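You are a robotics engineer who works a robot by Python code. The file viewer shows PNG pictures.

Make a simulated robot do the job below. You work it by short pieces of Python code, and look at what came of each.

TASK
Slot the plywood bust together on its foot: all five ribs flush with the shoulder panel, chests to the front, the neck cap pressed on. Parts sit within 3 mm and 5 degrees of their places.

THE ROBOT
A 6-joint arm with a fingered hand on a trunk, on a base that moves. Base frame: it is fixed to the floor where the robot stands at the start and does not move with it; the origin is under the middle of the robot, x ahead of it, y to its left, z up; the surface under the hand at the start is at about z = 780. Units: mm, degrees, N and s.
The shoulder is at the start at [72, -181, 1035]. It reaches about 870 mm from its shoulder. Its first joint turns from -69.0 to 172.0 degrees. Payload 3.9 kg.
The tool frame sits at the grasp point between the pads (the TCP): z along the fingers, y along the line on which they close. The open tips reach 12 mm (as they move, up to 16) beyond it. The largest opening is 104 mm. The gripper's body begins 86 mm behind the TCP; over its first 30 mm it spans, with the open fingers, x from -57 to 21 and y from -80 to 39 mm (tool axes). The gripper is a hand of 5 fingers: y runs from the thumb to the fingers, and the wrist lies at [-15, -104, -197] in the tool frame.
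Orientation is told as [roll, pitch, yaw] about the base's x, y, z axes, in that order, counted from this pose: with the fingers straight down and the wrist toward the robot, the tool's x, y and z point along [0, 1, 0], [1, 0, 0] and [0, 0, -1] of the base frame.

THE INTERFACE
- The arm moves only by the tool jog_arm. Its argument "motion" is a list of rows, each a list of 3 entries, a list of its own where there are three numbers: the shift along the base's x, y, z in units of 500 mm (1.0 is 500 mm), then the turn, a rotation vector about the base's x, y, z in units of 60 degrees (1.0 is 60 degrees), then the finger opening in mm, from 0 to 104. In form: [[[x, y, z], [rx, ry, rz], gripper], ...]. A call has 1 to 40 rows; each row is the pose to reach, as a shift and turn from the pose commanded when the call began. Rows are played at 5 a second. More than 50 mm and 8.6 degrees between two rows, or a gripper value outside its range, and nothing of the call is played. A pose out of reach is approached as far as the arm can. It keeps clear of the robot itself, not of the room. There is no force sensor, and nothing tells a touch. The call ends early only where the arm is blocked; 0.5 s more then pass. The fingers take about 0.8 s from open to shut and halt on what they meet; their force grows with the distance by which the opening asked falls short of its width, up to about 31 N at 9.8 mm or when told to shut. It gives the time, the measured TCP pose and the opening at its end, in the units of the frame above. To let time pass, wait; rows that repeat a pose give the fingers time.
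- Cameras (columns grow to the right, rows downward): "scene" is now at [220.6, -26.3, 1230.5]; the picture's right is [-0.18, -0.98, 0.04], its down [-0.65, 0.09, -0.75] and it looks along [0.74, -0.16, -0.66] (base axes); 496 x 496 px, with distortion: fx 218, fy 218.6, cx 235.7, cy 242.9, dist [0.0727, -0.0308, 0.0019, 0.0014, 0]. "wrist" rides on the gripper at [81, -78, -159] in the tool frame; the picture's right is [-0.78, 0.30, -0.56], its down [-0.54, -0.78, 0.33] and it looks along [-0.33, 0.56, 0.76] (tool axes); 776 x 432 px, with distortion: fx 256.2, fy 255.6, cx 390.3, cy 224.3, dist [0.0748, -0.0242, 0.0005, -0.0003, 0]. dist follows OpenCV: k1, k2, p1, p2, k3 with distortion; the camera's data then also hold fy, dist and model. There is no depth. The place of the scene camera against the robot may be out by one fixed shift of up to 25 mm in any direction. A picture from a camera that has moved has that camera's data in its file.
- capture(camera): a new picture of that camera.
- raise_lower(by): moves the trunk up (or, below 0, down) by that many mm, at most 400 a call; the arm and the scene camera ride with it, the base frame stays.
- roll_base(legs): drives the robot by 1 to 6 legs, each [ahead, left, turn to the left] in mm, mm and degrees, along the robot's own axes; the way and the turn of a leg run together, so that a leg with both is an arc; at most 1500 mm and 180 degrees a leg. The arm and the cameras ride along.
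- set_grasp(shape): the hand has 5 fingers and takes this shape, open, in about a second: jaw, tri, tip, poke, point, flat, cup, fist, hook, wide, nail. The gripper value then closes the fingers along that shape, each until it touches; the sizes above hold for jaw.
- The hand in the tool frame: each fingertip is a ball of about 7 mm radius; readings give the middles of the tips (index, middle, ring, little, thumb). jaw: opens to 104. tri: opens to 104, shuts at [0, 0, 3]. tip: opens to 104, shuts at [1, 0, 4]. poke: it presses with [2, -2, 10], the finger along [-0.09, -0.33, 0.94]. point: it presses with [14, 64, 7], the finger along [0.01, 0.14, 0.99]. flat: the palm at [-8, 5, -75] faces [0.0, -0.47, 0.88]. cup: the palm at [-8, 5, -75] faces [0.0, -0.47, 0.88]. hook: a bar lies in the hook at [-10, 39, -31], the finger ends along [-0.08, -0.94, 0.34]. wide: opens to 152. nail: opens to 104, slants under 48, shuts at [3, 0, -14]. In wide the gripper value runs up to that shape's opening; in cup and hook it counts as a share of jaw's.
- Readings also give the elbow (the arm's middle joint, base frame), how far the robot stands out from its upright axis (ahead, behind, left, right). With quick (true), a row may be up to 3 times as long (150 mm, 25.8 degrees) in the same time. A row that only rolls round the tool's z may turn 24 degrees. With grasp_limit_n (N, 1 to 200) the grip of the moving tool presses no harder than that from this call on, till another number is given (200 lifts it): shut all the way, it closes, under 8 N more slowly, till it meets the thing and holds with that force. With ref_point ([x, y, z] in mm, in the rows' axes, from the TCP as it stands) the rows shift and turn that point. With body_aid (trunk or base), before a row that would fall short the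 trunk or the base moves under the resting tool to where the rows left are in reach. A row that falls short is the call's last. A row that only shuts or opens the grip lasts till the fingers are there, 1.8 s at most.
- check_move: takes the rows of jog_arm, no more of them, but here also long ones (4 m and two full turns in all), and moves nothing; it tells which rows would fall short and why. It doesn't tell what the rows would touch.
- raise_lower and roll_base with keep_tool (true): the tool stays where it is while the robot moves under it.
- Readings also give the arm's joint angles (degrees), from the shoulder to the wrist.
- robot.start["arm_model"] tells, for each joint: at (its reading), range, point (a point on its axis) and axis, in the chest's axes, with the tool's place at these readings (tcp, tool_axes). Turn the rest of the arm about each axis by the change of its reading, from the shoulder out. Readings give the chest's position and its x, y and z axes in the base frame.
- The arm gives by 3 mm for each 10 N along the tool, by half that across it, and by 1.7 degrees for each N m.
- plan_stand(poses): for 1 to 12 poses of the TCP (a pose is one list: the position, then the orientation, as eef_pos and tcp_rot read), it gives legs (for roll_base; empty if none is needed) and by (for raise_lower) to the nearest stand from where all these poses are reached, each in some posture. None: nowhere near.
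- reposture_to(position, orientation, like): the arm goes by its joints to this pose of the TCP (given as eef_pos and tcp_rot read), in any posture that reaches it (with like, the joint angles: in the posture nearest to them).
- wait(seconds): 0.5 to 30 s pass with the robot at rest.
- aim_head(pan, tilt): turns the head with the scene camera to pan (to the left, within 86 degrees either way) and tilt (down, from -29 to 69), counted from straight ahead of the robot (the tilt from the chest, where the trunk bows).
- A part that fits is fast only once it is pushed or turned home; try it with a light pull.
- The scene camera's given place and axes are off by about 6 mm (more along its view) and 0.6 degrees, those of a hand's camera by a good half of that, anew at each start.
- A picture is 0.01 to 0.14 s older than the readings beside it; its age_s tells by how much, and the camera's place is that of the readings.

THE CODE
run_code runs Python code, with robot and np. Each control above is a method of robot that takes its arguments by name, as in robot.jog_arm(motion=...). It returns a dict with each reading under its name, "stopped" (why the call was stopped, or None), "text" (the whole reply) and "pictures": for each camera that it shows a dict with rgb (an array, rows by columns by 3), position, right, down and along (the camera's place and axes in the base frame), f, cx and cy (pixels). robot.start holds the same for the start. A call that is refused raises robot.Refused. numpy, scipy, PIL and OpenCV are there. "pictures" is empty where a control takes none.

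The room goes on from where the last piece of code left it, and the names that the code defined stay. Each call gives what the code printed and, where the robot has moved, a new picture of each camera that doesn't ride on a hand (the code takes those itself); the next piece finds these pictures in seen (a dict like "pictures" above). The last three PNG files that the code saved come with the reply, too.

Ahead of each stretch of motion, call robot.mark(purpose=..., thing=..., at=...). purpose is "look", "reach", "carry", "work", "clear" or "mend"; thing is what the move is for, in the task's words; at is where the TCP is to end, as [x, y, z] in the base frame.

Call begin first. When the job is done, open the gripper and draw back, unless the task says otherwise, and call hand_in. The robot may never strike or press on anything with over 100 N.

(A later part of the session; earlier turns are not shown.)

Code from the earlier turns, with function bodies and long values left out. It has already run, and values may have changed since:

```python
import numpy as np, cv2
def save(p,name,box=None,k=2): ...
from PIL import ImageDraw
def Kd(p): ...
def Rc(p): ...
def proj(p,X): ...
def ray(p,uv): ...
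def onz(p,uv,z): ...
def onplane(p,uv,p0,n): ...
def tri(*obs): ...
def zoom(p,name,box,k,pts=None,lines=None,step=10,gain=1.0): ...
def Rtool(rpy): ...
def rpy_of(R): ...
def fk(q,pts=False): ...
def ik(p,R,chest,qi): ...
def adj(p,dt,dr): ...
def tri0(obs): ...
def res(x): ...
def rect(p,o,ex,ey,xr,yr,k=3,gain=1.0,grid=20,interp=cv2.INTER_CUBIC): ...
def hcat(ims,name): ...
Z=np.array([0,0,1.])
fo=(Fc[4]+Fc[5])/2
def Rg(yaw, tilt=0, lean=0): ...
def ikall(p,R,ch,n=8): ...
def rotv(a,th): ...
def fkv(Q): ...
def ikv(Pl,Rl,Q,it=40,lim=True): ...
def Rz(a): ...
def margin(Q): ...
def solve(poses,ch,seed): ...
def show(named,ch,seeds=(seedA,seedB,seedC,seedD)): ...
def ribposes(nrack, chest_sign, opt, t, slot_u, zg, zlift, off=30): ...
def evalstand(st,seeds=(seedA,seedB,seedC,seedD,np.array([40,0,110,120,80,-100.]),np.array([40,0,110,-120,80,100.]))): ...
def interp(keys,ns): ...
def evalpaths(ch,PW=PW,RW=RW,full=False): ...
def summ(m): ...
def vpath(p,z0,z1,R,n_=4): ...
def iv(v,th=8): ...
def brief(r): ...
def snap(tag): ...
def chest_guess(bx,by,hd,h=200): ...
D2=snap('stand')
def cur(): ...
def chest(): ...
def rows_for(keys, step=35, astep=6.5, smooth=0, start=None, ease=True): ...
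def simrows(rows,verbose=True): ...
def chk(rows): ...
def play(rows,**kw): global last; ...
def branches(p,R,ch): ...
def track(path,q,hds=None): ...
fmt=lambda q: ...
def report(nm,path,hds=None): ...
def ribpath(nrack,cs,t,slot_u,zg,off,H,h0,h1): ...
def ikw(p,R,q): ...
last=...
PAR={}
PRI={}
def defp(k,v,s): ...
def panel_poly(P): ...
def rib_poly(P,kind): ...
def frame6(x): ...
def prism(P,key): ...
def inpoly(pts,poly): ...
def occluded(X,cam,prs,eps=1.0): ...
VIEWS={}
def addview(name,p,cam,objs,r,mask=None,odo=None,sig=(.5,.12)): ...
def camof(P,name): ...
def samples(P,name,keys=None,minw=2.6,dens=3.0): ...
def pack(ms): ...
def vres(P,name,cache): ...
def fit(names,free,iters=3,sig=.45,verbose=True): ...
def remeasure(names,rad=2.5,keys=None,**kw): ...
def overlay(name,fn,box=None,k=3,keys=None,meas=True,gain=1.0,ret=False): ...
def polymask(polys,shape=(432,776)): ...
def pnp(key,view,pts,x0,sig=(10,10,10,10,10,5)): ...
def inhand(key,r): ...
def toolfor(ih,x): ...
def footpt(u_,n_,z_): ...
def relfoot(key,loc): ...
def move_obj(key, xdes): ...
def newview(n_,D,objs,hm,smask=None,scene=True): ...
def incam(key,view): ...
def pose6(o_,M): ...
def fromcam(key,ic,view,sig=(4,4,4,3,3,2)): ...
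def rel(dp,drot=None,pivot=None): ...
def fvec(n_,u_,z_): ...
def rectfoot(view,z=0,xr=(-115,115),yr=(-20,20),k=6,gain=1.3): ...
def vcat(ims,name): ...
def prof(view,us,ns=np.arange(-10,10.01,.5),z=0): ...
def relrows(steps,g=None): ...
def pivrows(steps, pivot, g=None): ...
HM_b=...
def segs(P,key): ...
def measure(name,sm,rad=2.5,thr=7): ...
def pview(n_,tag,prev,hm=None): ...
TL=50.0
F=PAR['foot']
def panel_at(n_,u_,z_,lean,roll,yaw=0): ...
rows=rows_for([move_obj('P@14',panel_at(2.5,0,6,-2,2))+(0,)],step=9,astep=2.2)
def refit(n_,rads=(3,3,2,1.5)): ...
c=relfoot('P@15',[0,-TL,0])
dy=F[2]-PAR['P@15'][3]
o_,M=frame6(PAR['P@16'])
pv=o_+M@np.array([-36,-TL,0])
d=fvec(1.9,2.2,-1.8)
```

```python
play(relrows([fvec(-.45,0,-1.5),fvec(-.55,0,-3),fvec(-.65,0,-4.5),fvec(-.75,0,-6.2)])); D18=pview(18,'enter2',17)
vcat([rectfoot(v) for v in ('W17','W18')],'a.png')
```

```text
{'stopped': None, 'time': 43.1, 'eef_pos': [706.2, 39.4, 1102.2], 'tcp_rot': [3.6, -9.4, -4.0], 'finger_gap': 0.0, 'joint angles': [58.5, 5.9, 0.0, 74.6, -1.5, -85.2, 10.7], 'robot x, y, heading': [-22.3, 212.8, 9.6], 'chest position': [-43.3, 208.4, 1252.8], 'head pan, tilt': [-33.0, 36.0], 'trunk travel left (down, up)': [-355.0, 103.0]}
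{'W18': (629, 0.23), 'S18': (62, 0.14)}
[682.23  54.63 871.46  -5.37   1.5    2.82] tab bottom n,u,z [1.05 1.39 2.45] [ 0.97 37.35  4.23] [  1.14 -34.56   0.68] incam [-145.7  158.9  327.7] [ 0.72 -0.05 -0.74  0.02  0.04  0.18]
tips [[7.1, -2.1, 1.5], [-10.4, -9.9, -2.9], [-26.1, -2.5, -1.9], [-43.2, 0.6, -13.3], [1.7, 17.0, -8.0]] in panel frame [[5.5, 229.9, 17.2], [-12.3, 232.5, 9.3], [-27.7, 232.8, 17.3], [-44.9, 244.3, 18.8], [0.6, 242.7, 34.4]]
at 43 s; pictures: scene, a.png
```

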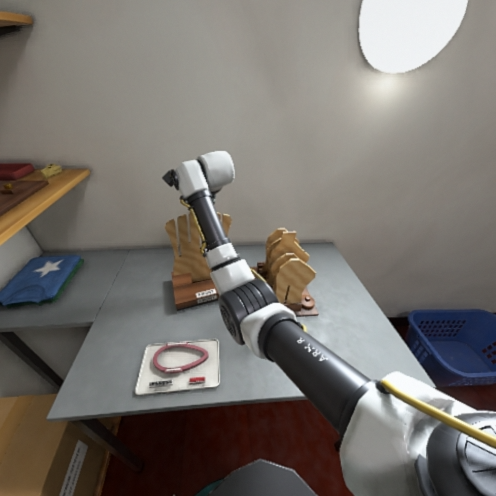

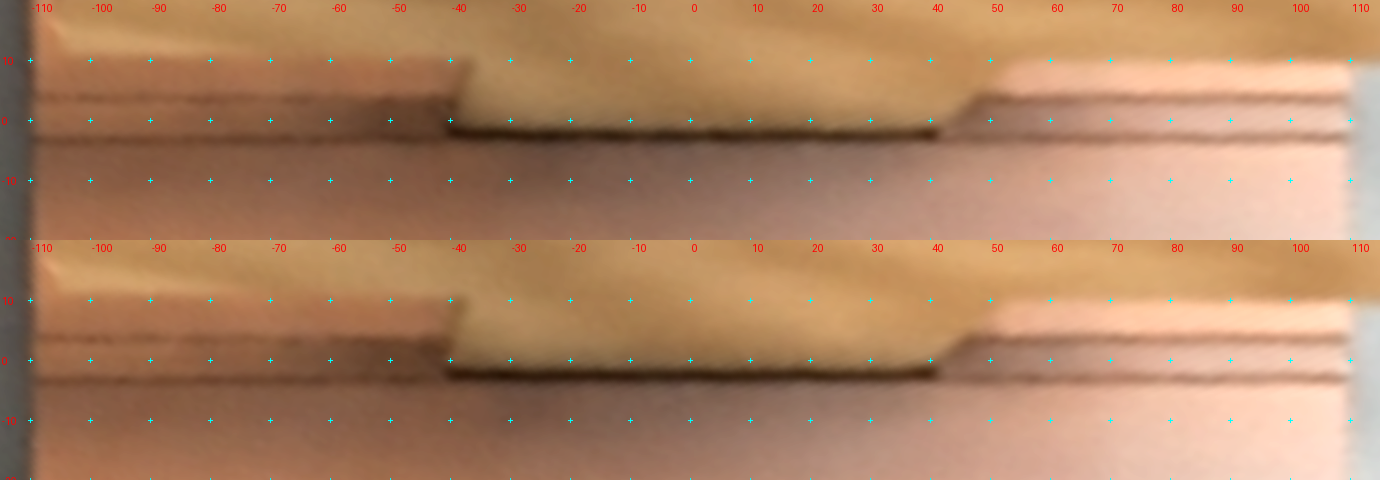

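```python
play(relrows([fvec(-.2,0,3.0),fvec(-.9,-.3,3.2),fvec(-1.6,-.6,3.0),fvec(-2.3,-.9,2.6),fvec(-3,-1.2,2.0),fvec(-3.5,-1.2,1.2)])); D19=pview(19,'sweep2',18)
vcat([rectfoot(v) for v in ('W18','W19')],'a.png')
```

```text
{'stopped': None, 'time': 44.6, 'eef_pos': [703.5, 39.2, 1102.9], 'tcp_rot': [3.6, -9.4, -4.0], 'finger_gap': 0.0, 'joint angles': [57.9, 6.0, 0.0, 76.0, -1.4, -86.0, 10.7], 'robot x, y, heading': [-22.3, 212.8, 9.6], 'chest position': [-43.1, 208.3, 1252.7], 'head pan, tilt': [-33.0, 36.0], 'trunk travel left (down, up)': [-355.0, 103.0]}
{'W19': (610, 0.15), 'S19': (63, 0.14)}
[681.92  54.34 871.31  -5.53   0.84   3.05] tab bottom n,u,z [1.35 1.28 2.31] [ 1.37 37.23  4.22] [  1.33 -34.67   0.39] incam [-145.6  156.3  329.9] [ 0.46  0.03 -0.68  0.07  0.08  0.18]
tips [[7.1, -2.1, 1.5], [-10.4, -9.9, -2.9], [-26.1, -2.5, -1.9], [-43.2, 0.6, -13.3], [1.7, 17.0, -8.0]] in panel frame [[6.4, 230.5, 17.5], [-11.4, 233.3, 9.7], [-26.9, 233.5, 17.7], [-44.0, 245.1, 19.4], [1.5, 243.1, 34.8]]
at 45 s; pictures: scene, a.png
```

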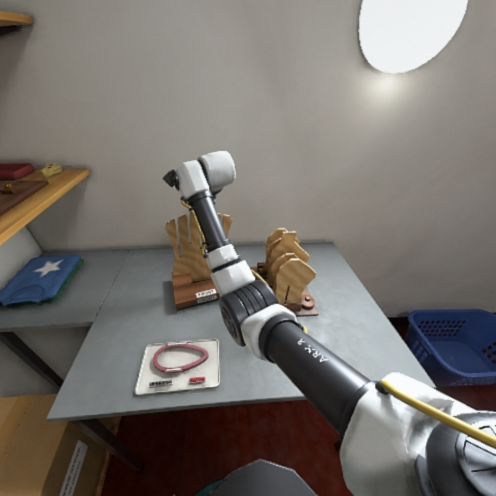

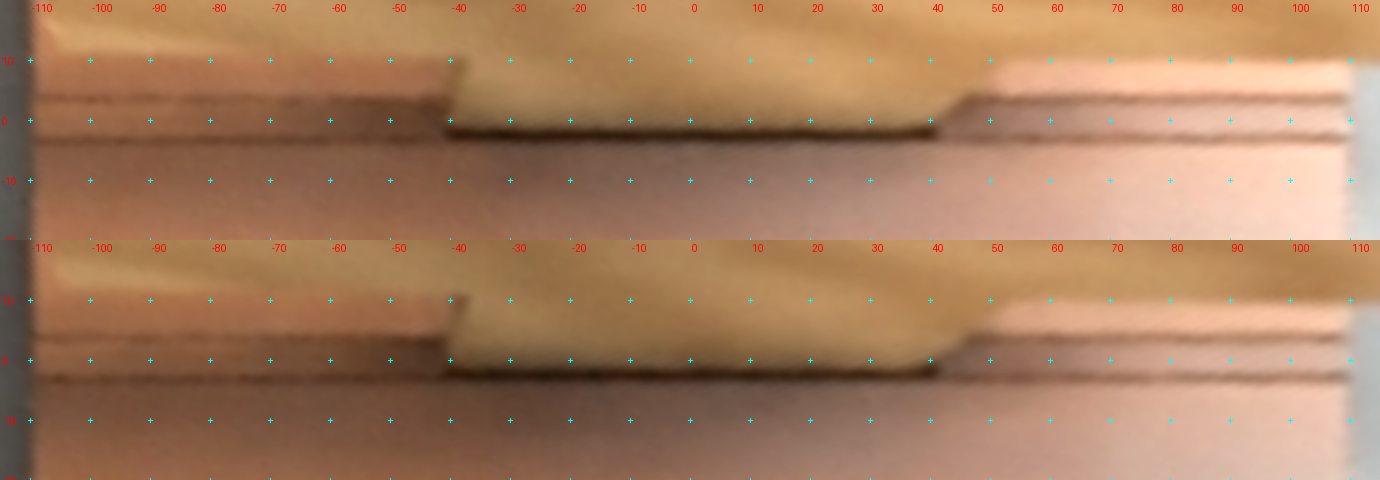

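```python
def seam(view):
    nn=np.arange(-7,7.01,.1); out=[]
    for us in (np.arange(-100,-62,1.),np.arange(50,100,1.)):
        I=prof(view,us,nn)[:,0]; g=(I[30:]+I[:-30])/2-I[15:-15]; x=nn[15:-15]
        a=x[x<0][g[x<0].argmax()]; b=x[x>0][g[x>0].argmax()]; out.append((round(a,2),round(b,2)))
    return out
for v in ('W9','W12','W16','W17','W18','W19'): print(v,seam(v))
play(relrows([fvec(.8,0,3),fvec(2.2,0,6),fvec(2.6,0,8.5),fvec(2.6,0,7.5),fvec(2.6,0,6.5),fvec(2.6,0,6.5)])); D20=pview(20,'hover7',17); print(seam('W20'))
vcat([rectfoot(v) for v in ('W19','W20')],'a.png')
```

```text
W9 [(np.float64(-2.5), np.float64(4.1)), (np.float64(-2.8), np.float64(4.2))]
W12 [(np.float64(-2.6), np.float64(4.0)), (np.float64(-2.9), np.float64(3.8))]
W16 [(np.float64(-3.4), np.float64(3.3)), (np.float64(-3.4), np.float64(3.7))]
W17 [(np.float64(-3.0), np.float64(3.6)), (np.float64(-3.3), np.float64(3.5))]
W18 [(np.float64(-3.1), np.float64(3.5)), (np.float64(-3.4), np.float64(3.4))]
W19 [(np.float64(-3.0), np.float64(3.6)), (np.float64(-3.2), np.float64(3.6))]
{'stopped': None, 'time': 45.9, 'eef_pos': [704.3, 39.8, 1105.7], 'tcp_rot': [3.6, -9.3, -4.0], 'finger_gap': 0.0, 'joint angles': [58.6, 5.9, 0.0, 75.4, -1.4, -86.2, 10.6], 'robot x, y, heading': [-22.3, 212.8, 9.6], 'chest position': [-42.9, 207.5, 1252.1], 'head pan, tilt': [-33.0, 36.0], 'trunk travel left (down, up)': [-355.0, 103.0]}
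{'W20': (621, 0.14), 'S20': (64, 0.13)}
[679.28  54.11 874.17  -5.46   1.77   2.98] tab bottom n,u,z [-2.06  0.74  5.18] [-2.09 36.69  7.05] [ -2.04 -35.22   3.3 ] incam [-146.3  159.3  327.6] [ 0.16 -0.22 -0.93  0.06  0.19  0.14]
tips [[7.1, -2.1, 1.5], [-10.4, -9.9, -2.9], [-26.1, -2.5, -1.9], [-43.2, 0.6, -13.3], [1.0, 15.6, -6.8]] in panel frame [[7.2, 230.7, 17.1], [-10.6, 233.4, 9.2], [-26.0, 233.7, 17.2], [-43.2, 245.3, 18.7], [1.6, 242.2, 33.1]]
[(np.float64(-3.4), np.float64(3.3)), (np.float64(-3.4), np.float64(3.7))]
at 46 s; pictures: scene, a.png
```

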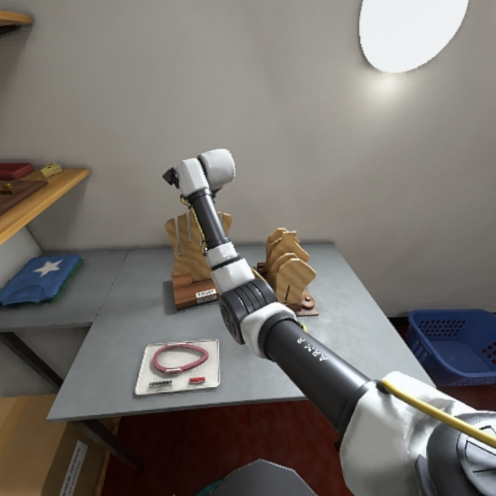

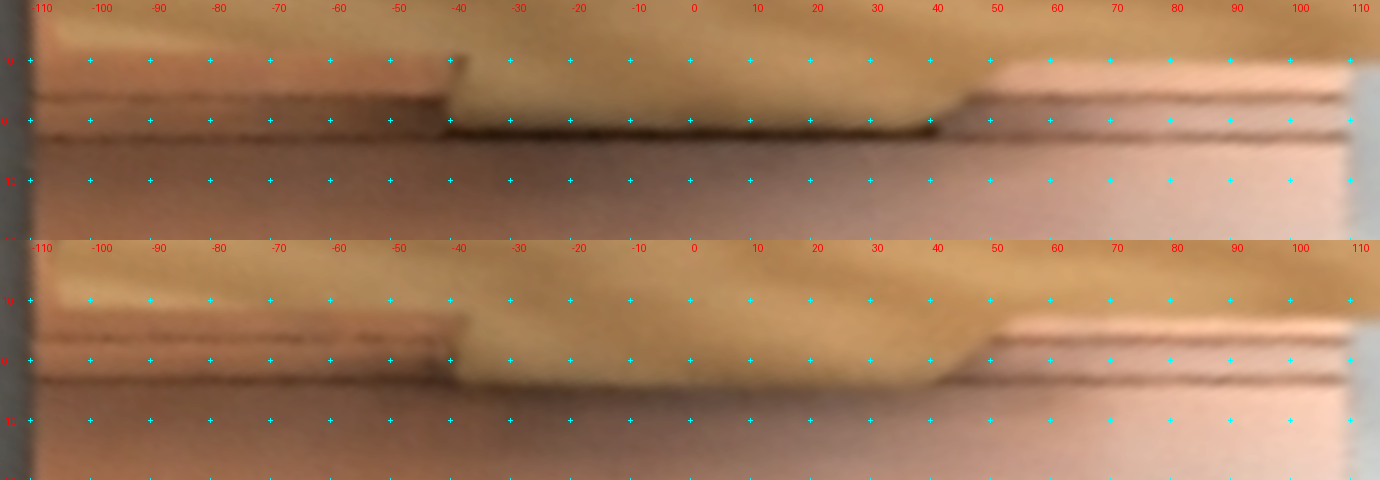

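```python
play(relrows([fvec(.8,-.2,-.8),fvec(1.6,-.4,-1.6),fvec(1.6,-.4,-1.6)])); D21=pview(21,'hover8',20); print(seam('W21'))
vcat([rectfoot(v) for v in ('W17','W21')],'a.png')
```

```text
{'stopped': None, 'time': 46.6, 'eef_pos': [706.9, 37.3, 1104.7], 'tcp_rot': [3.7, -9.3, -3.9], 'finger_gap': 0.0, 'joint angles': [58.6, 6.2, 0.0, 75.1, -1.1, -85.8, 10.5], 'robot x, y, heading': [-22.3, 212.8, 9.6], 'chest position': [-42.8, 207.4, 1252.1], 'head pan, tilt': [-33.0, 36.0], 'trunk travel left (down, up)': [-355.0, 103.0]}
{'W21': (621, 0.13), 'S21': (63, 0.14)}
[680.41  51.6  872.03  -5.33   1.64   2.76] tab bottom n,u,z [-0.59 -1.86  3.02] [-0.7  34.1   4.76] [ -0.49 -37.82   1.29] incam [-145.6  159.9  327.7] [ 0.65 -0.62 -1.04 -0.04  0.04  0.06]
tips [[7.1, -2.1, 1.5], [-10.4, -9.9, -2.9], [-26.1, -2.5, -1.9], [-43.2, 0.6, -13.3], [1.0, 15.6, -6.8]] in panel frame [[6.5, 231.9, 19.0], [-11.3, 234.5, 11.1], [-26.8, 234.7, 19.2], [-44.0, 246.2, 20.7], [0.8, 243.3, 35.0]]
[(np.float64(-3.5), np.float64(3.1)), (np.float64(-3.5), np.float64(3.4))]
at 47 s; pictures: scene, a.png
```

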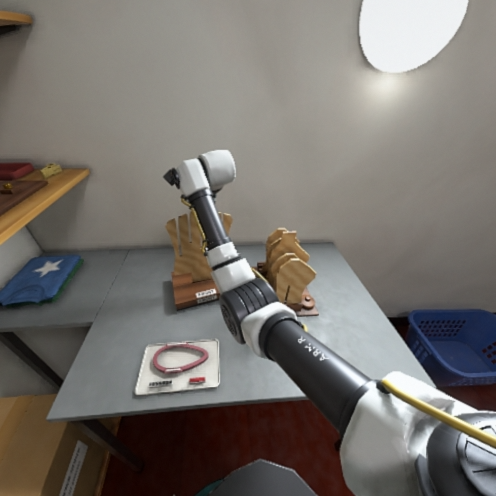

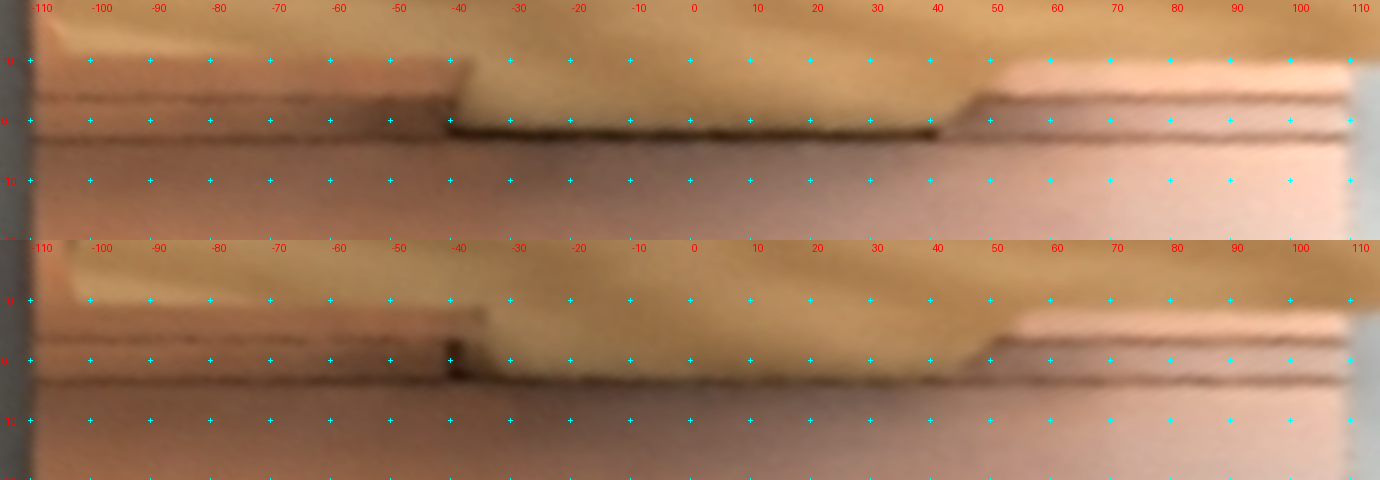

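```python
play(relrows([fvec(.25,0,-1),fvec(.25,0,-2.5),fvec(.25,.2,-4),fvec(.25,.4,-5.5)])); D22=pview(22,'enter3',21); print(seam('W22'))
vcat([rectfoot(v) for v in ('W21','W22')],'a.png')
```

```text
{'stopped': None, 'time': 47.7, 'eef_pos': [707.3, 38.9, 1098.2], 'tcp_rot': [3.6, -9.3, -4.0], 'finger_gap': 0.0, 'joint angles': [58.2, 6.0, 0.0, 74.7, -1.3, -85.1, 10.6], 'robot x, y, heading': [-22.3, 212.8, 9.6], 'chest position': [-42.9, 207.4, 1252.1], 'head pan, tilt': [-33.0, 36.0], 'trunk travel left (down, up)': [-355.0, 103.0]}
{'W22': (630, 0.16), 'S22': (63, 0.13)}
[681.22  52.85 867.46  -5.44   1.73   2.85] tab bottom n,u,z [ 0.02 -0.44 -1.54] [-0.01 35.51  0.25] [  0.06 -36.4   -3.33] incam [-145.9  159.7  327.6] [ 0.31 -0.25 -0.34 -0.01  0.    0.01]
tips [[7.1, -2.1, 1.5], [-10.4, -9.9, -2.9], [-26.1, -2.5, -1.9], [-43.2, 0.6, -13.3], [1.0, 15.6, -6.8]] in panel frame [[7.1, 229.9, 18.3], [-10.7, 232.6, 10.4], [-26.1, 232.8, 18.4], [-43.3, 244.4, 19.9], [1.5, 241.4, 34.3]]
[(np.float64(-3.6), np.float64(3.0)), (np.float64(-3.4), np.float64(3.4))]
at 48 s; pictures: scene, a.png
```

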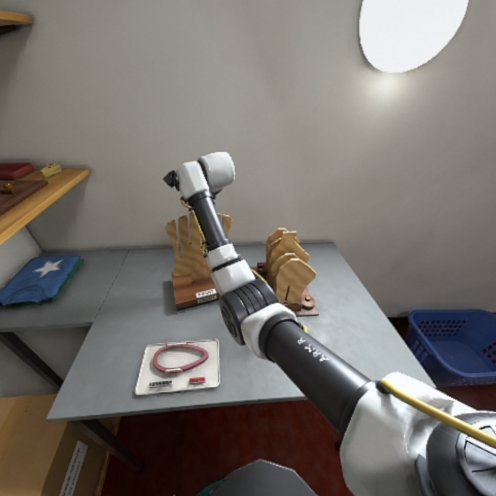

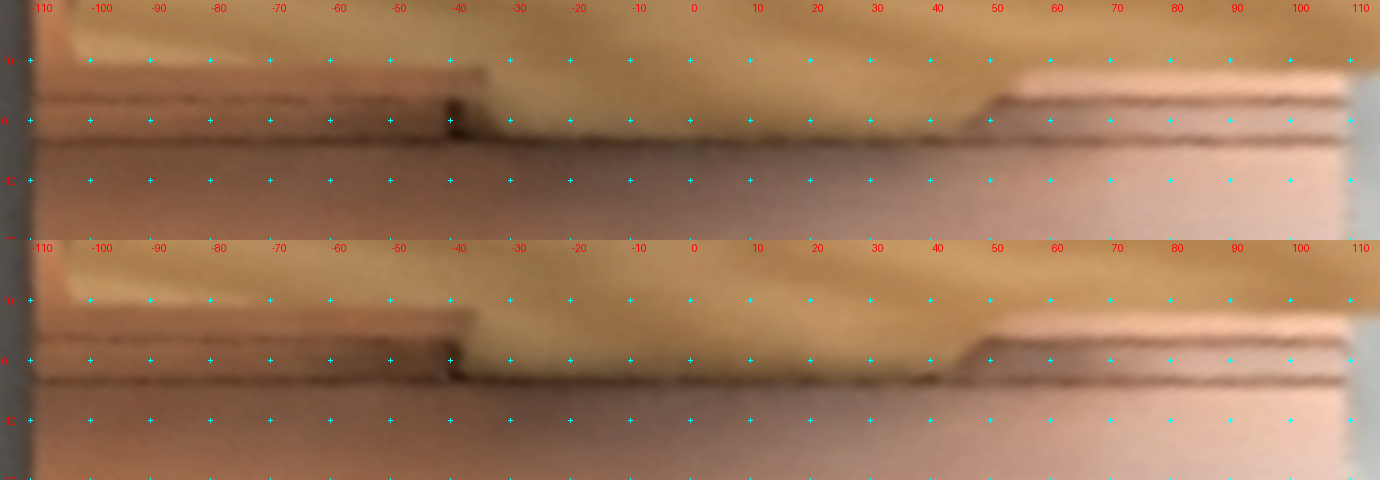

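```python
o_,M=frame6(PAR['P@22']); pv=o_+M@np.array([0,-TL,0]); rv=fvec(-2.85,-1.7,0)
steps=[(fvec(0,.1,-1.5),rv*.2),(fvec(0,.2,-3.5),rv*.5),(fvec(0,.3,-5.5),rv*.8),(fvec(0,.4,-8),rv),(fvec(0,.4,-12),rv),(fvec(0,.4,-16.5),rv),(fvec(0,.4,-21),rv)]
play(pivrows(steps,pv)); D23=pview(23,'in22',22); refit(23,(2,1.5)); overlay('W23','b.png',(170,190,490,420),4.5)
```

```text
{'stopped': None, 'time': 49.4, 'eef_pos': [699.3, 53.0, 1076.3], 'tcp_rot': [0.9, -10.7, -3.5], 'finger_gap': 0.0, 'joint angles': [54.1, 3.0, 0.0, 77.8, -6.4, -83.1, 10.0], 'robot x, y, heading': [-22.3, 212.8, 9.6], 'chest position': [-43.0, 207.5, 1252.1], 'head pan, tilt': [-33.0, 36.0], 'trunk travel left (down, up)': [-355.0, 103.0]}
{'W23': (547, 0.13), 'S23': (50, 0.14)}
[679.42  56.18 845.36  -5.68  -0.1    0.31] tab bottom n,u,z [ -0.49   0.48 -23.73] [ -0.38  36.48 -23.53] [ -0.6  -35.52 -23.92] incam [-146.   158.8  328.5] [ 0.14  0.2  -0.01  0.09 -0.03 -0.01]
tips [[7.1, -2.1, 1.5], [-10.4, -9.9, -2.9], [-26.1, -2.5, -1.9], [-43.2, 0.6, -13.3], [1.0, 15.6, -6.8]] in panel frame [[7.1, 229.1, 18.4], [-10.8, 231.8, 10.7], [-26.2, 232.1, 18.8], [-43.3, 243.7, 20.4], [1.5, 240.5, 34.5]]
{'W23': (547, 0.13), 'S23': (50, 0.14)}
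[679.42  56.17 845.35  -5.68  -0.1    0.31] tab bottom n,u,z [ -0.49   0.46 -23.73] [ -0.37  36.46 -23.54] [ -0.6  -35.53 -23.92] incam [-146.   158.8  328.5] [ 0.14  0.2  -0.01  0.09 -0.03 -0.01]
at 49 s; pictures: scene, b.png
```

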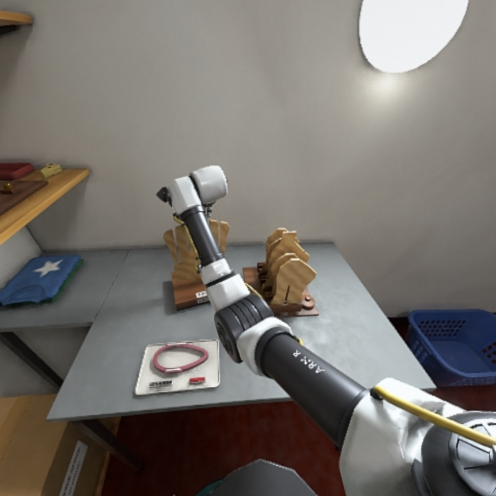

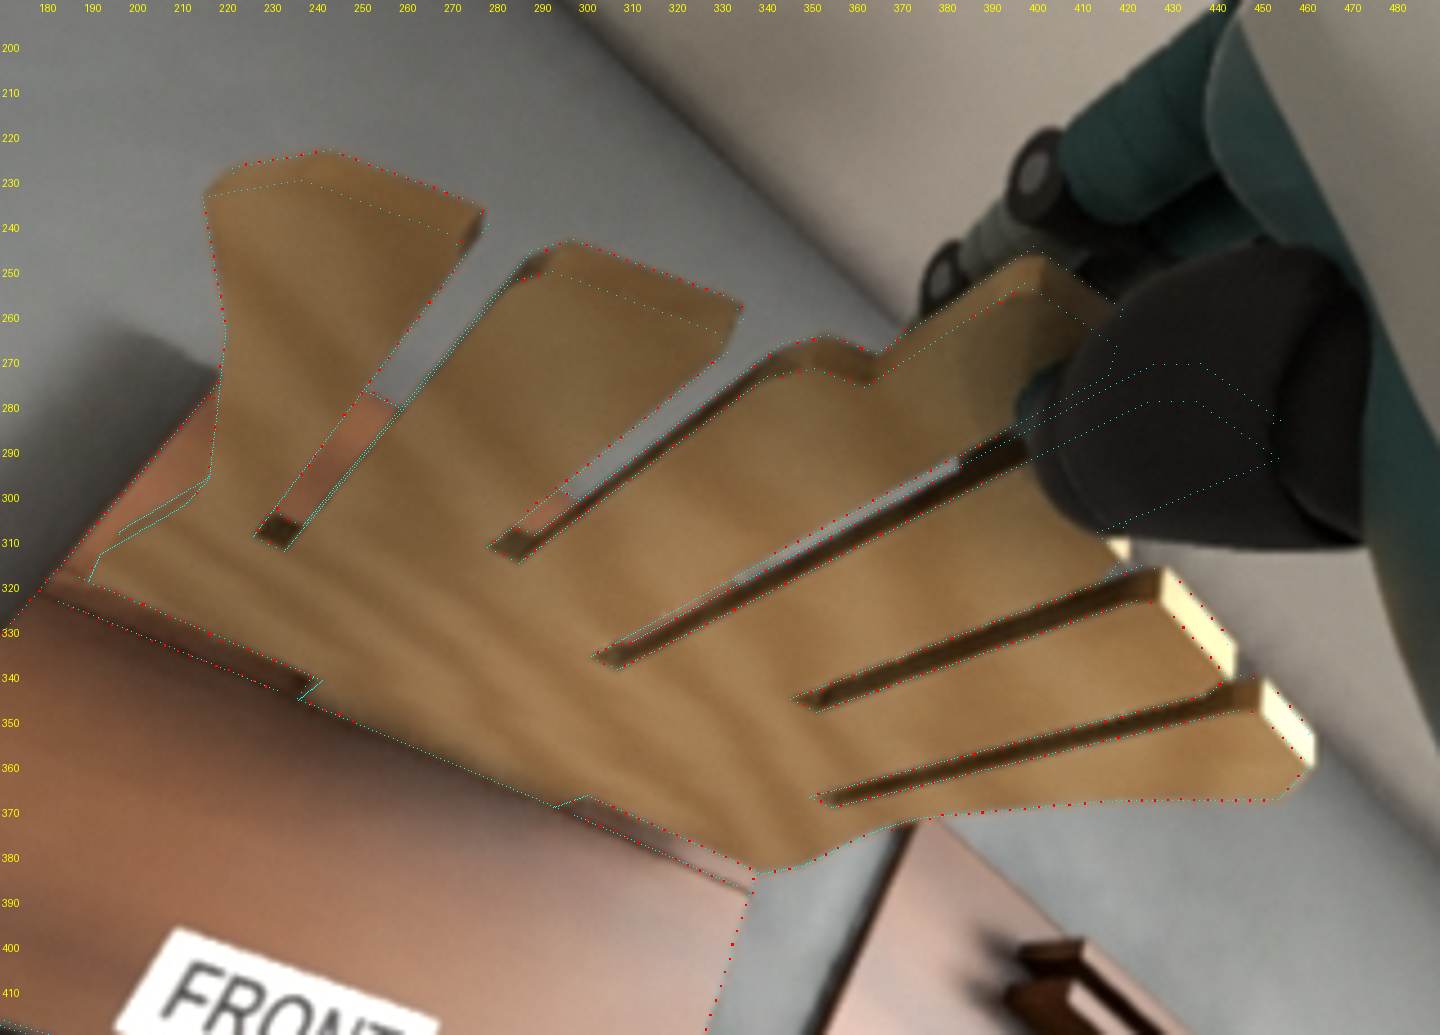

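```python
play(relrows([fvec(0,0,-3.5),fvec(0,0,-7),fvec(0,0,-10.5)])); D24=pview(24,'in33',23); print(last['eef_pos'])
```

```text
{'stopped': None, 'time': 50.3, 'eef_pos': [698.1, 55.1, 1071.8], 'tcp_rot': [0.8, -10.9, -3.6], 'finger_gap': 0.0, 'joint angles': [53.4, 2.8, 0.0, 77.6, -6.6, -82.0, 10.2], 'robot x, y, heading': [-22.3, 212.8, 9.6], 'chest position': [-43.7, 208.7, 1253.4], 'head pan, tilt': [-33.0, 36.0], 'trunk travel left (down, up)': [-355.0, 103.0]}
{'W24': (533, 0.14), 'S24': (52, 0.14)}
[679.47  56.47 838.78  -5.49  -0.15  -0.09] tab bottom n,u,z [ -0.42   0.43 -30.3 ] [ -0.43  36.42 -30.36] [ -0.41 -35.57 -30.24] incam [-144.8  159.8  328.2] [ 0.48 -0.52 -0.77 -0.05 -0.05  0.03]
tips [[7.1, -2.1, 1.5], [-10.4, -9.9, -2.9], [-26.1, -2.5, -1.9], [-43.2, 0.6, -13.3], [0.5, 15.8, -7.7]] in panel frame [[7.1, 231.2, 17.3], [-10.7, 233.8, 9.4], [-26.2, 234.0, 17.4], [-43.4, 245.5, 19.0], [0.9, 243.5, 33.4]]
[698.1, 55.1, 1071.8]
at 50 s; pictures: scene
```

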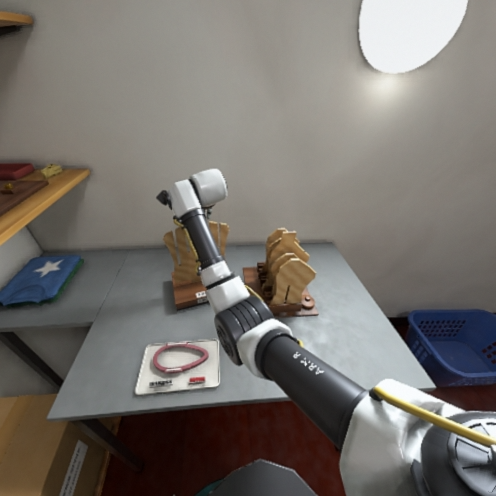

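```python
ims=[]
for v in ('W2','W5','W12','W24'):
    r=VIEWS[v]['r']; p=np.array(r['eef_pos']); R=Rtool(r['tcp_rot']); c=camof(PAR,v)
    im=rect(c,p,R[:,1],-R[:,2],(-100,60),(-20,130),4.2,gain=1.8,grid=20); d=ImageDraw.Draw(im)
    t=r['fingertips'][4]; x=(t[1]+100)*4.2; y=(130+t[2])*4.2; d.ellipse([x-29,y-29,x+29,y+29],outline=(255,0,0))
    k='P@'+v[1:]
    if k in PAR:
        ih=inhand(k,r); a=ih[0]+ih[1]@np.array([0,280,0]); b=ih[0]+ih[1]@np.array([0,200,0]); d.line([(a[1]+100)*4.2,(130+a[2])*4.2,(b[1]+100)*4.2,(130+b[2])*4.2],fill=(255,255,0),width=2); print(v,a.round(1),b.round(1))
    ims.append(im)
hcat(ims[:2],'a.png'); hcat(ims[2:],'b.png')
save(D2['S'],'c.png',(285,70,410,195),8)
```

```text
W12 [-23.2  -4.  -47.2] [-20.4  -8.4  32.7]
W24 [  1.4 -10.2 -49.8] [  0.1 -25.1  28.8]
at 50 s; pictures: a.png, b.png, c.png
```

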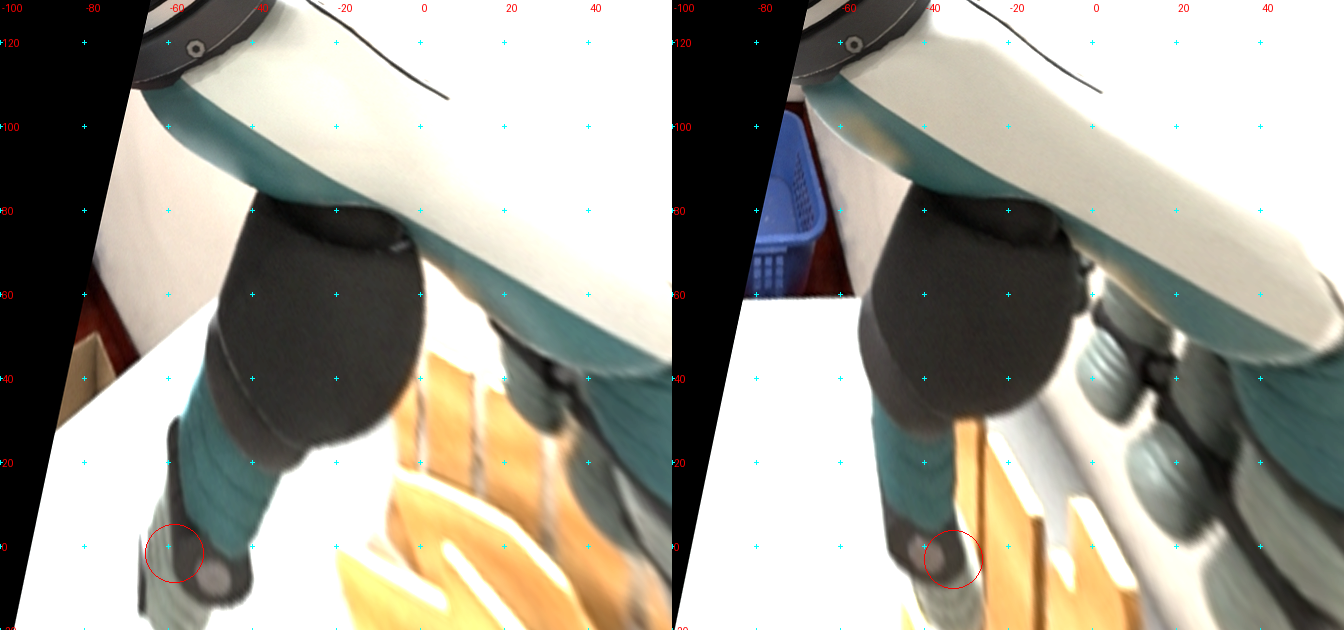

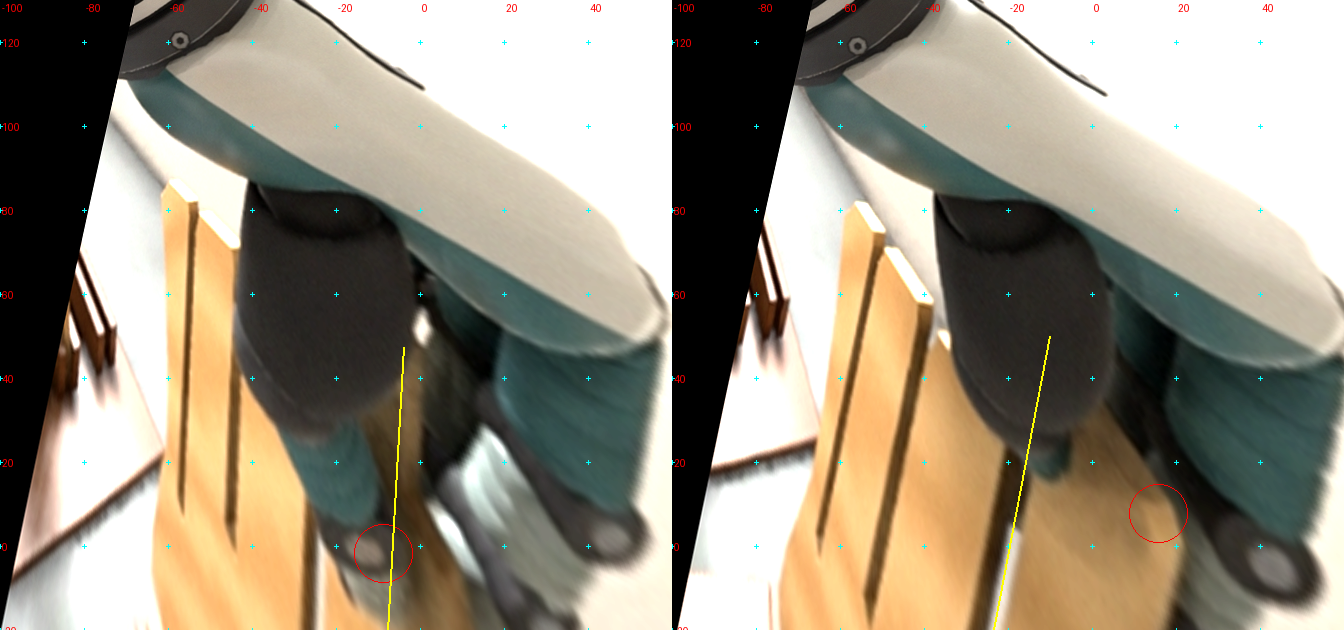

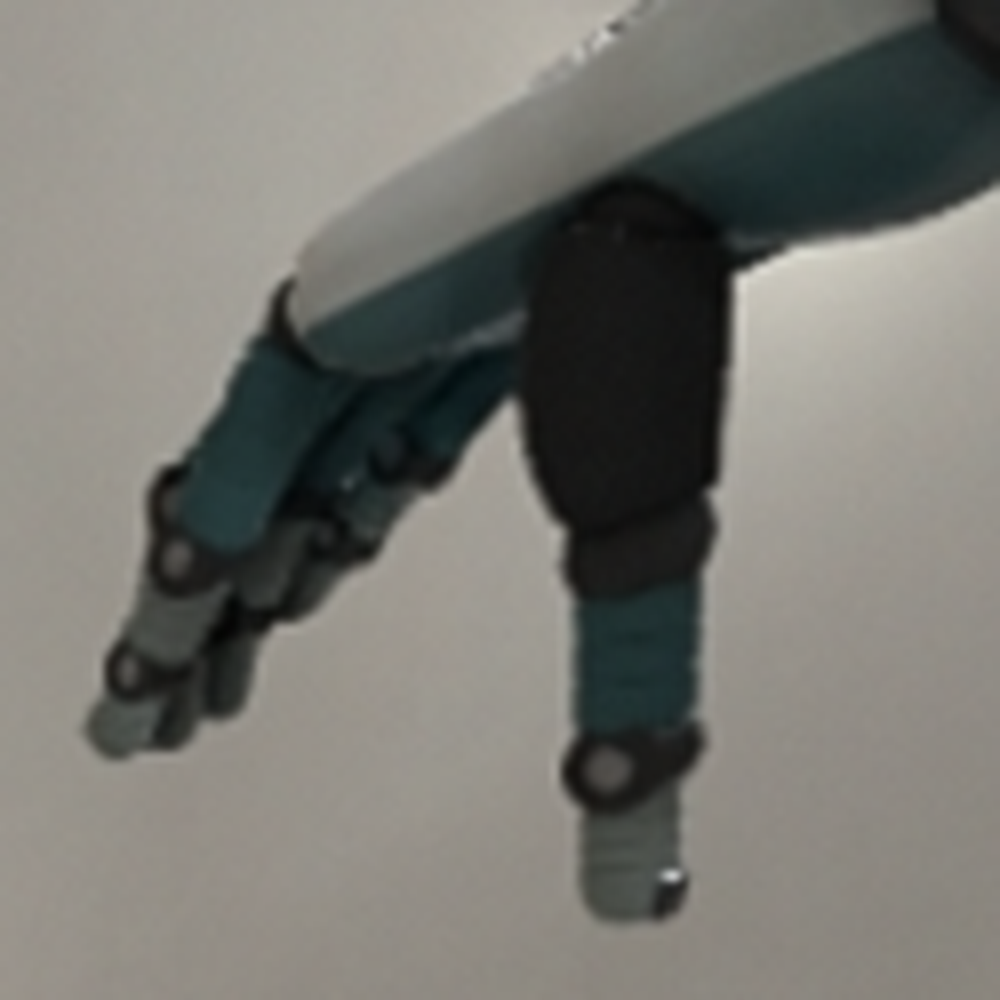

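```python
robot.mark(purpose='clear',thing='shoulder panel',at=[700.,55.,1150.])
rows=relrows([fvec(3.5,0,.7),fvec(7,0,1.5),fvec(7,0,1.5),fvec(7,0,1.5)],g=5)
play(rows); D25=snap('open1'); print(last['fingertips'])
newview(25,D25,['foot','P@25'],HM_b,VIEWS['S8']['mask']); defp('P@25',PAR['P@24'],[4,4,4,3,3,2])
overlay('W25','b.png',(170,190,490,420),4.5); overlay('S25','a.png',(140,150,260,320),6)
```

```text
{'stopped': None, 'time': 51.6, 'eef_pos': [706.7, 54.4, 1072.4], 'tcp_rot': [0.9, -11.2, -3.7], 'finger_gap': 1.2, 'joint angles': [54.7, 3.1, 0.0, 75.1, -6.2, -80.7, 10.3], 'robot x, y, heading': [-22.3, 212.8, 9.6], 'chest position': [-44.0, 208.9, 1253.3], 'head pan, tilt': [-33.0, 36.0], 'trunk travel left (down, up)': [-355.0, 103.0]}
[[6.2, -1.0, 1.2], [-10.1, -8.7, -4.8], [-26.4, 9.2, 0.4], [-42.4, 12.3, -12.0], [-1.2, 11.6, -4.8]]
at 52 s; pictures: scene, b.png, a.png
```

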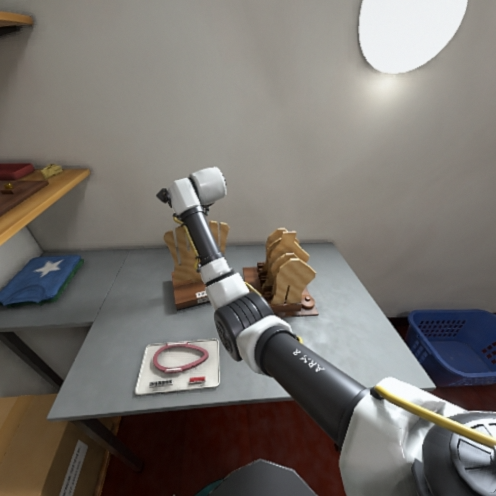

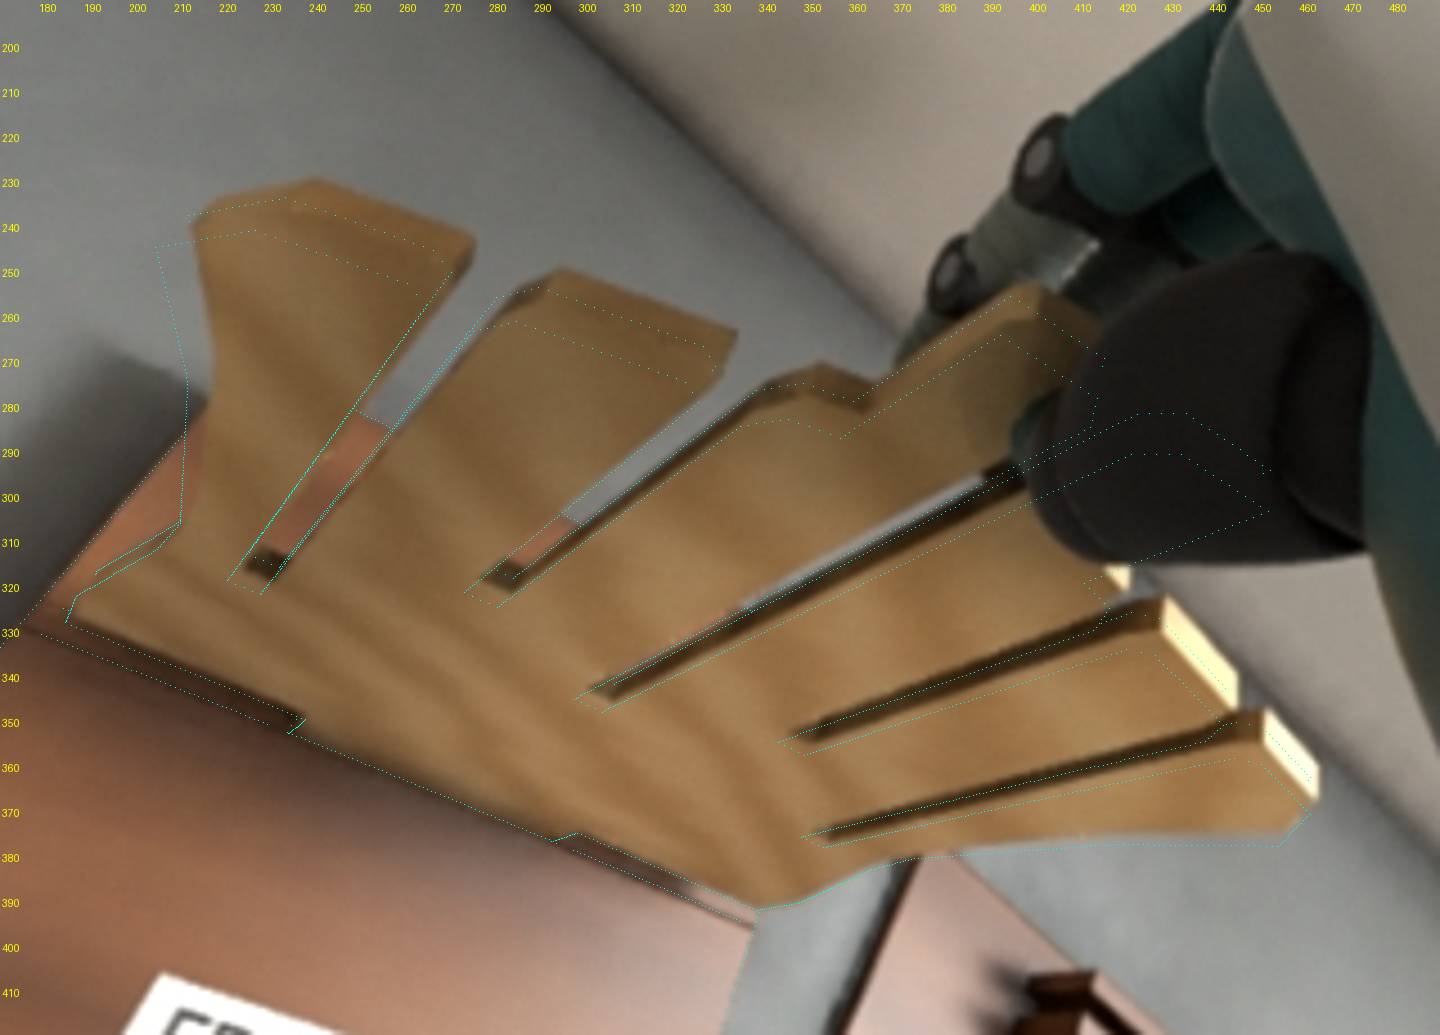

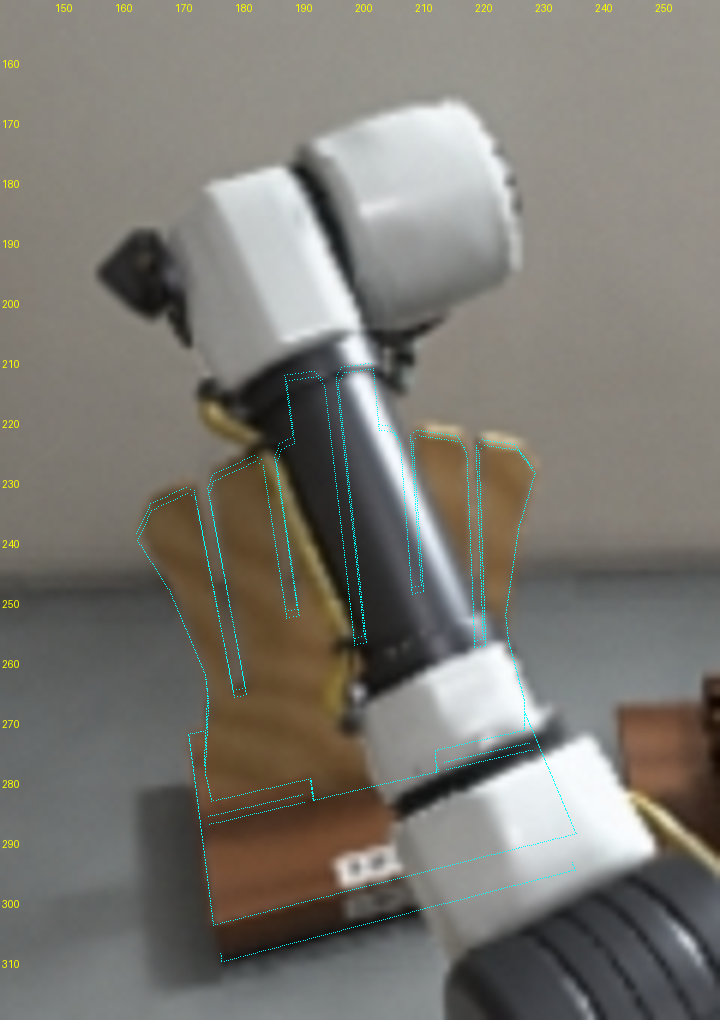

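```python
rows=[relrows([fvec(0,0,0)],g=g)[0] for g in (10,15,20,20,20)]
play(rows); D26=snap('open2'); print(last['fingertips'])
newview(26,D26,['foot','P@26'],HM_b,VIEWS['S8']['mask']); defp('P@26',PAR['P@24'],[4,4,4,3,3,2])
overlay('W26','b.png',(170,190,490,420),4.5); overlay('S26','a.png',(140,150,260,320),6)
```

```text
{'stopped': None, 'time': 67.2, 'eef_pos': [706.9, 54.4, 1073.8], 'tcp_rot': [0.8, -11.1, -3.7], 'finger_gap': 8.8, 'joint angles': [54.9, 3.1, 0.0, 74.9, -6.4, -80.8, 10.3], 'robot x, y, heading': [-22.3, 212.8, 9.6], 'chest position': [-44.2, 208.9, 1253.3], 'head pan, tilt': [-33.0, 36.0], 'trunk travel left (down, up)': [-355.0, 103.0]}
[[5.7, -5.0, -3.3], [-10.2, -5.0, -5.6], [-27.0, 16.8, 0.3], [-43.4, 20.1, -12.5], [-0.9, 6.8, -4.7]]
at 68 s; pictures: scene, b.png, a.png
```

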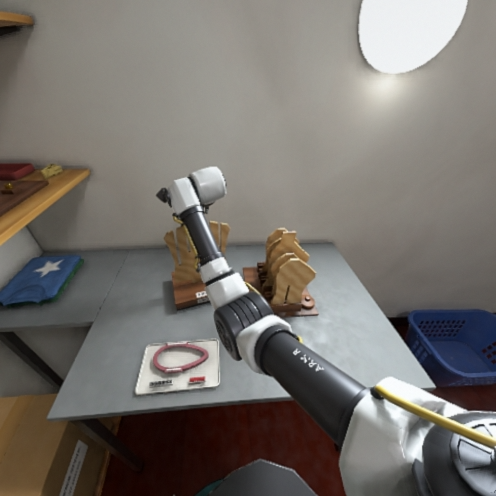

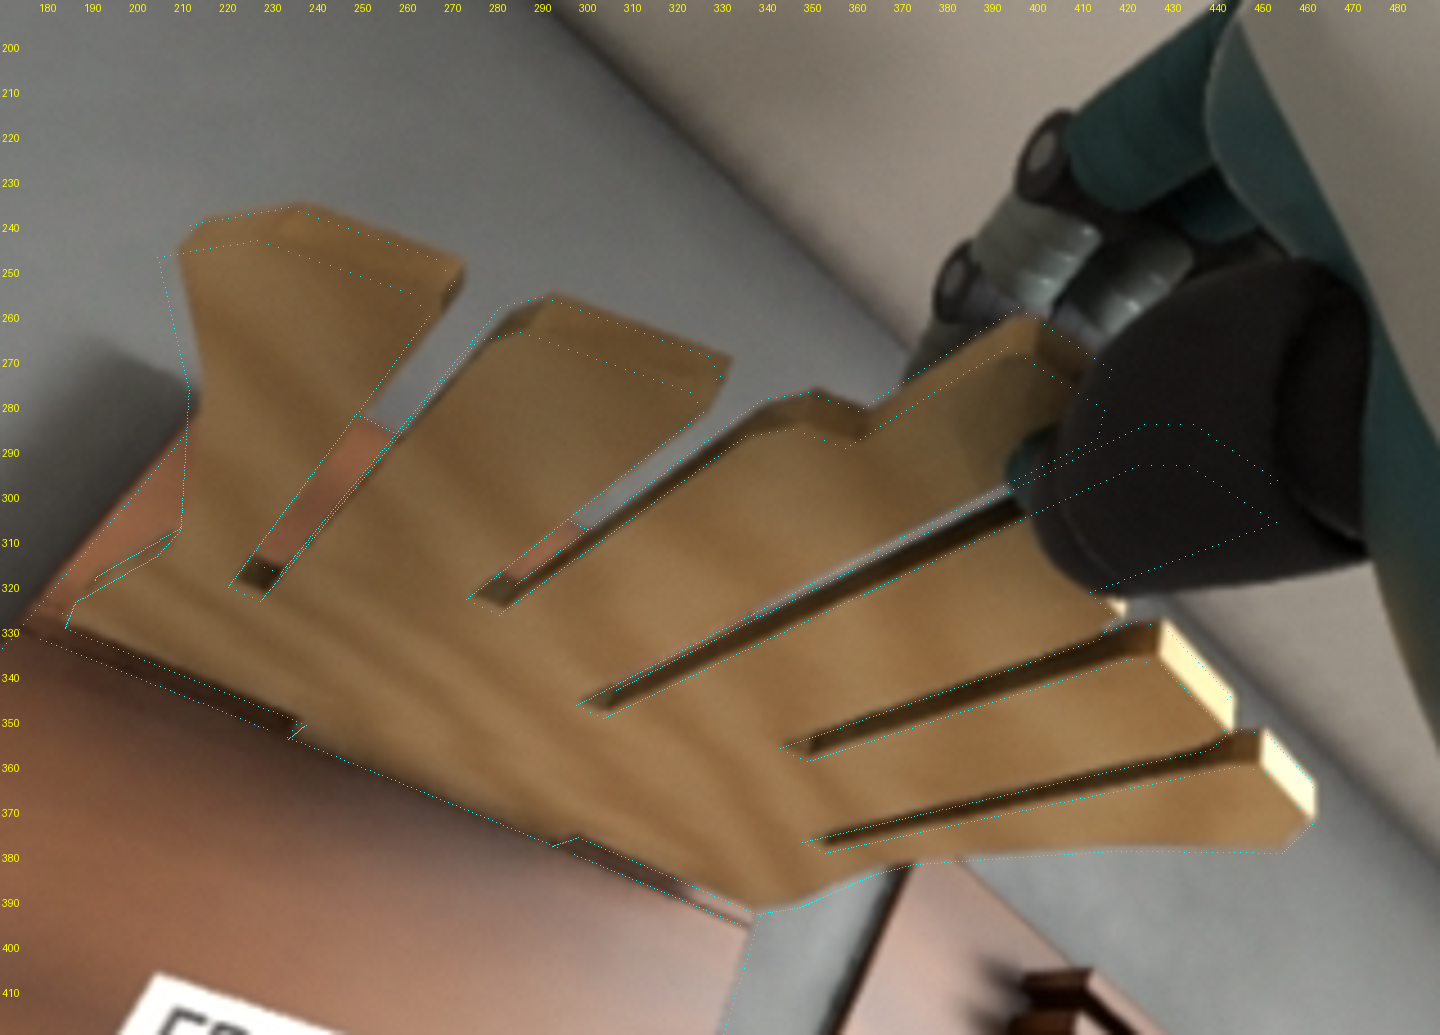

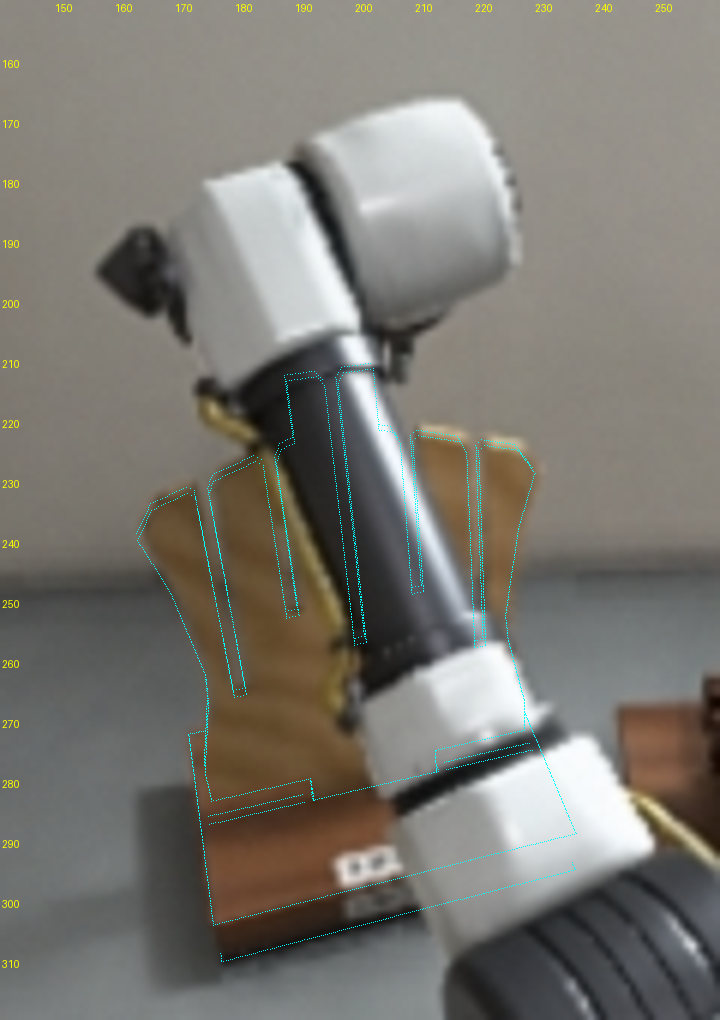

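```python
rows=[relrows([fvec(n_,0,0)],g=g)[0] for g,n_ in ((30,1),(40,2),(50,3),(50,3))]
play(rows); D27=snap('open3'); print(last['fingertips'])
newview(27,D27,['foot','P@27'],HM_b,VIEWS['S8']['mask']); defp('P@27',PAR['P@24'],[4,4,4,3,3,2])
overlay('W27','b.png',(170,170,490,420),4.5)
```

```text
{'stopped': None, 'time': 71.4, 'eef_pos': [710.5, 52.6, 1072.0], 'tcp_rot': [0.4, -10.8, -3.8], 'finger_gap': 9.7, 'joint angles': [55.3, 3.0, 0.0, 73.7, -7.0, -80.2, 10.3], 'robot x, y, heading': [-22.4, 212.8, 9.5], 'chest position': [-43.6, 208.5, 1253.3], 'head pan, tilt': [-33.0, 36.0], 'trunk travel left (down, up)': [-355.0, 103.0]}
[[6.1, -4.7, -5.7], [-9.8, 1.3, -7.2], [-26.9, 33.7, 0.3], [-43.3, 35.5, -12.2], [-0.4, 7.5, -5.2]]
at 72 s; pictures: scene, b.png
```

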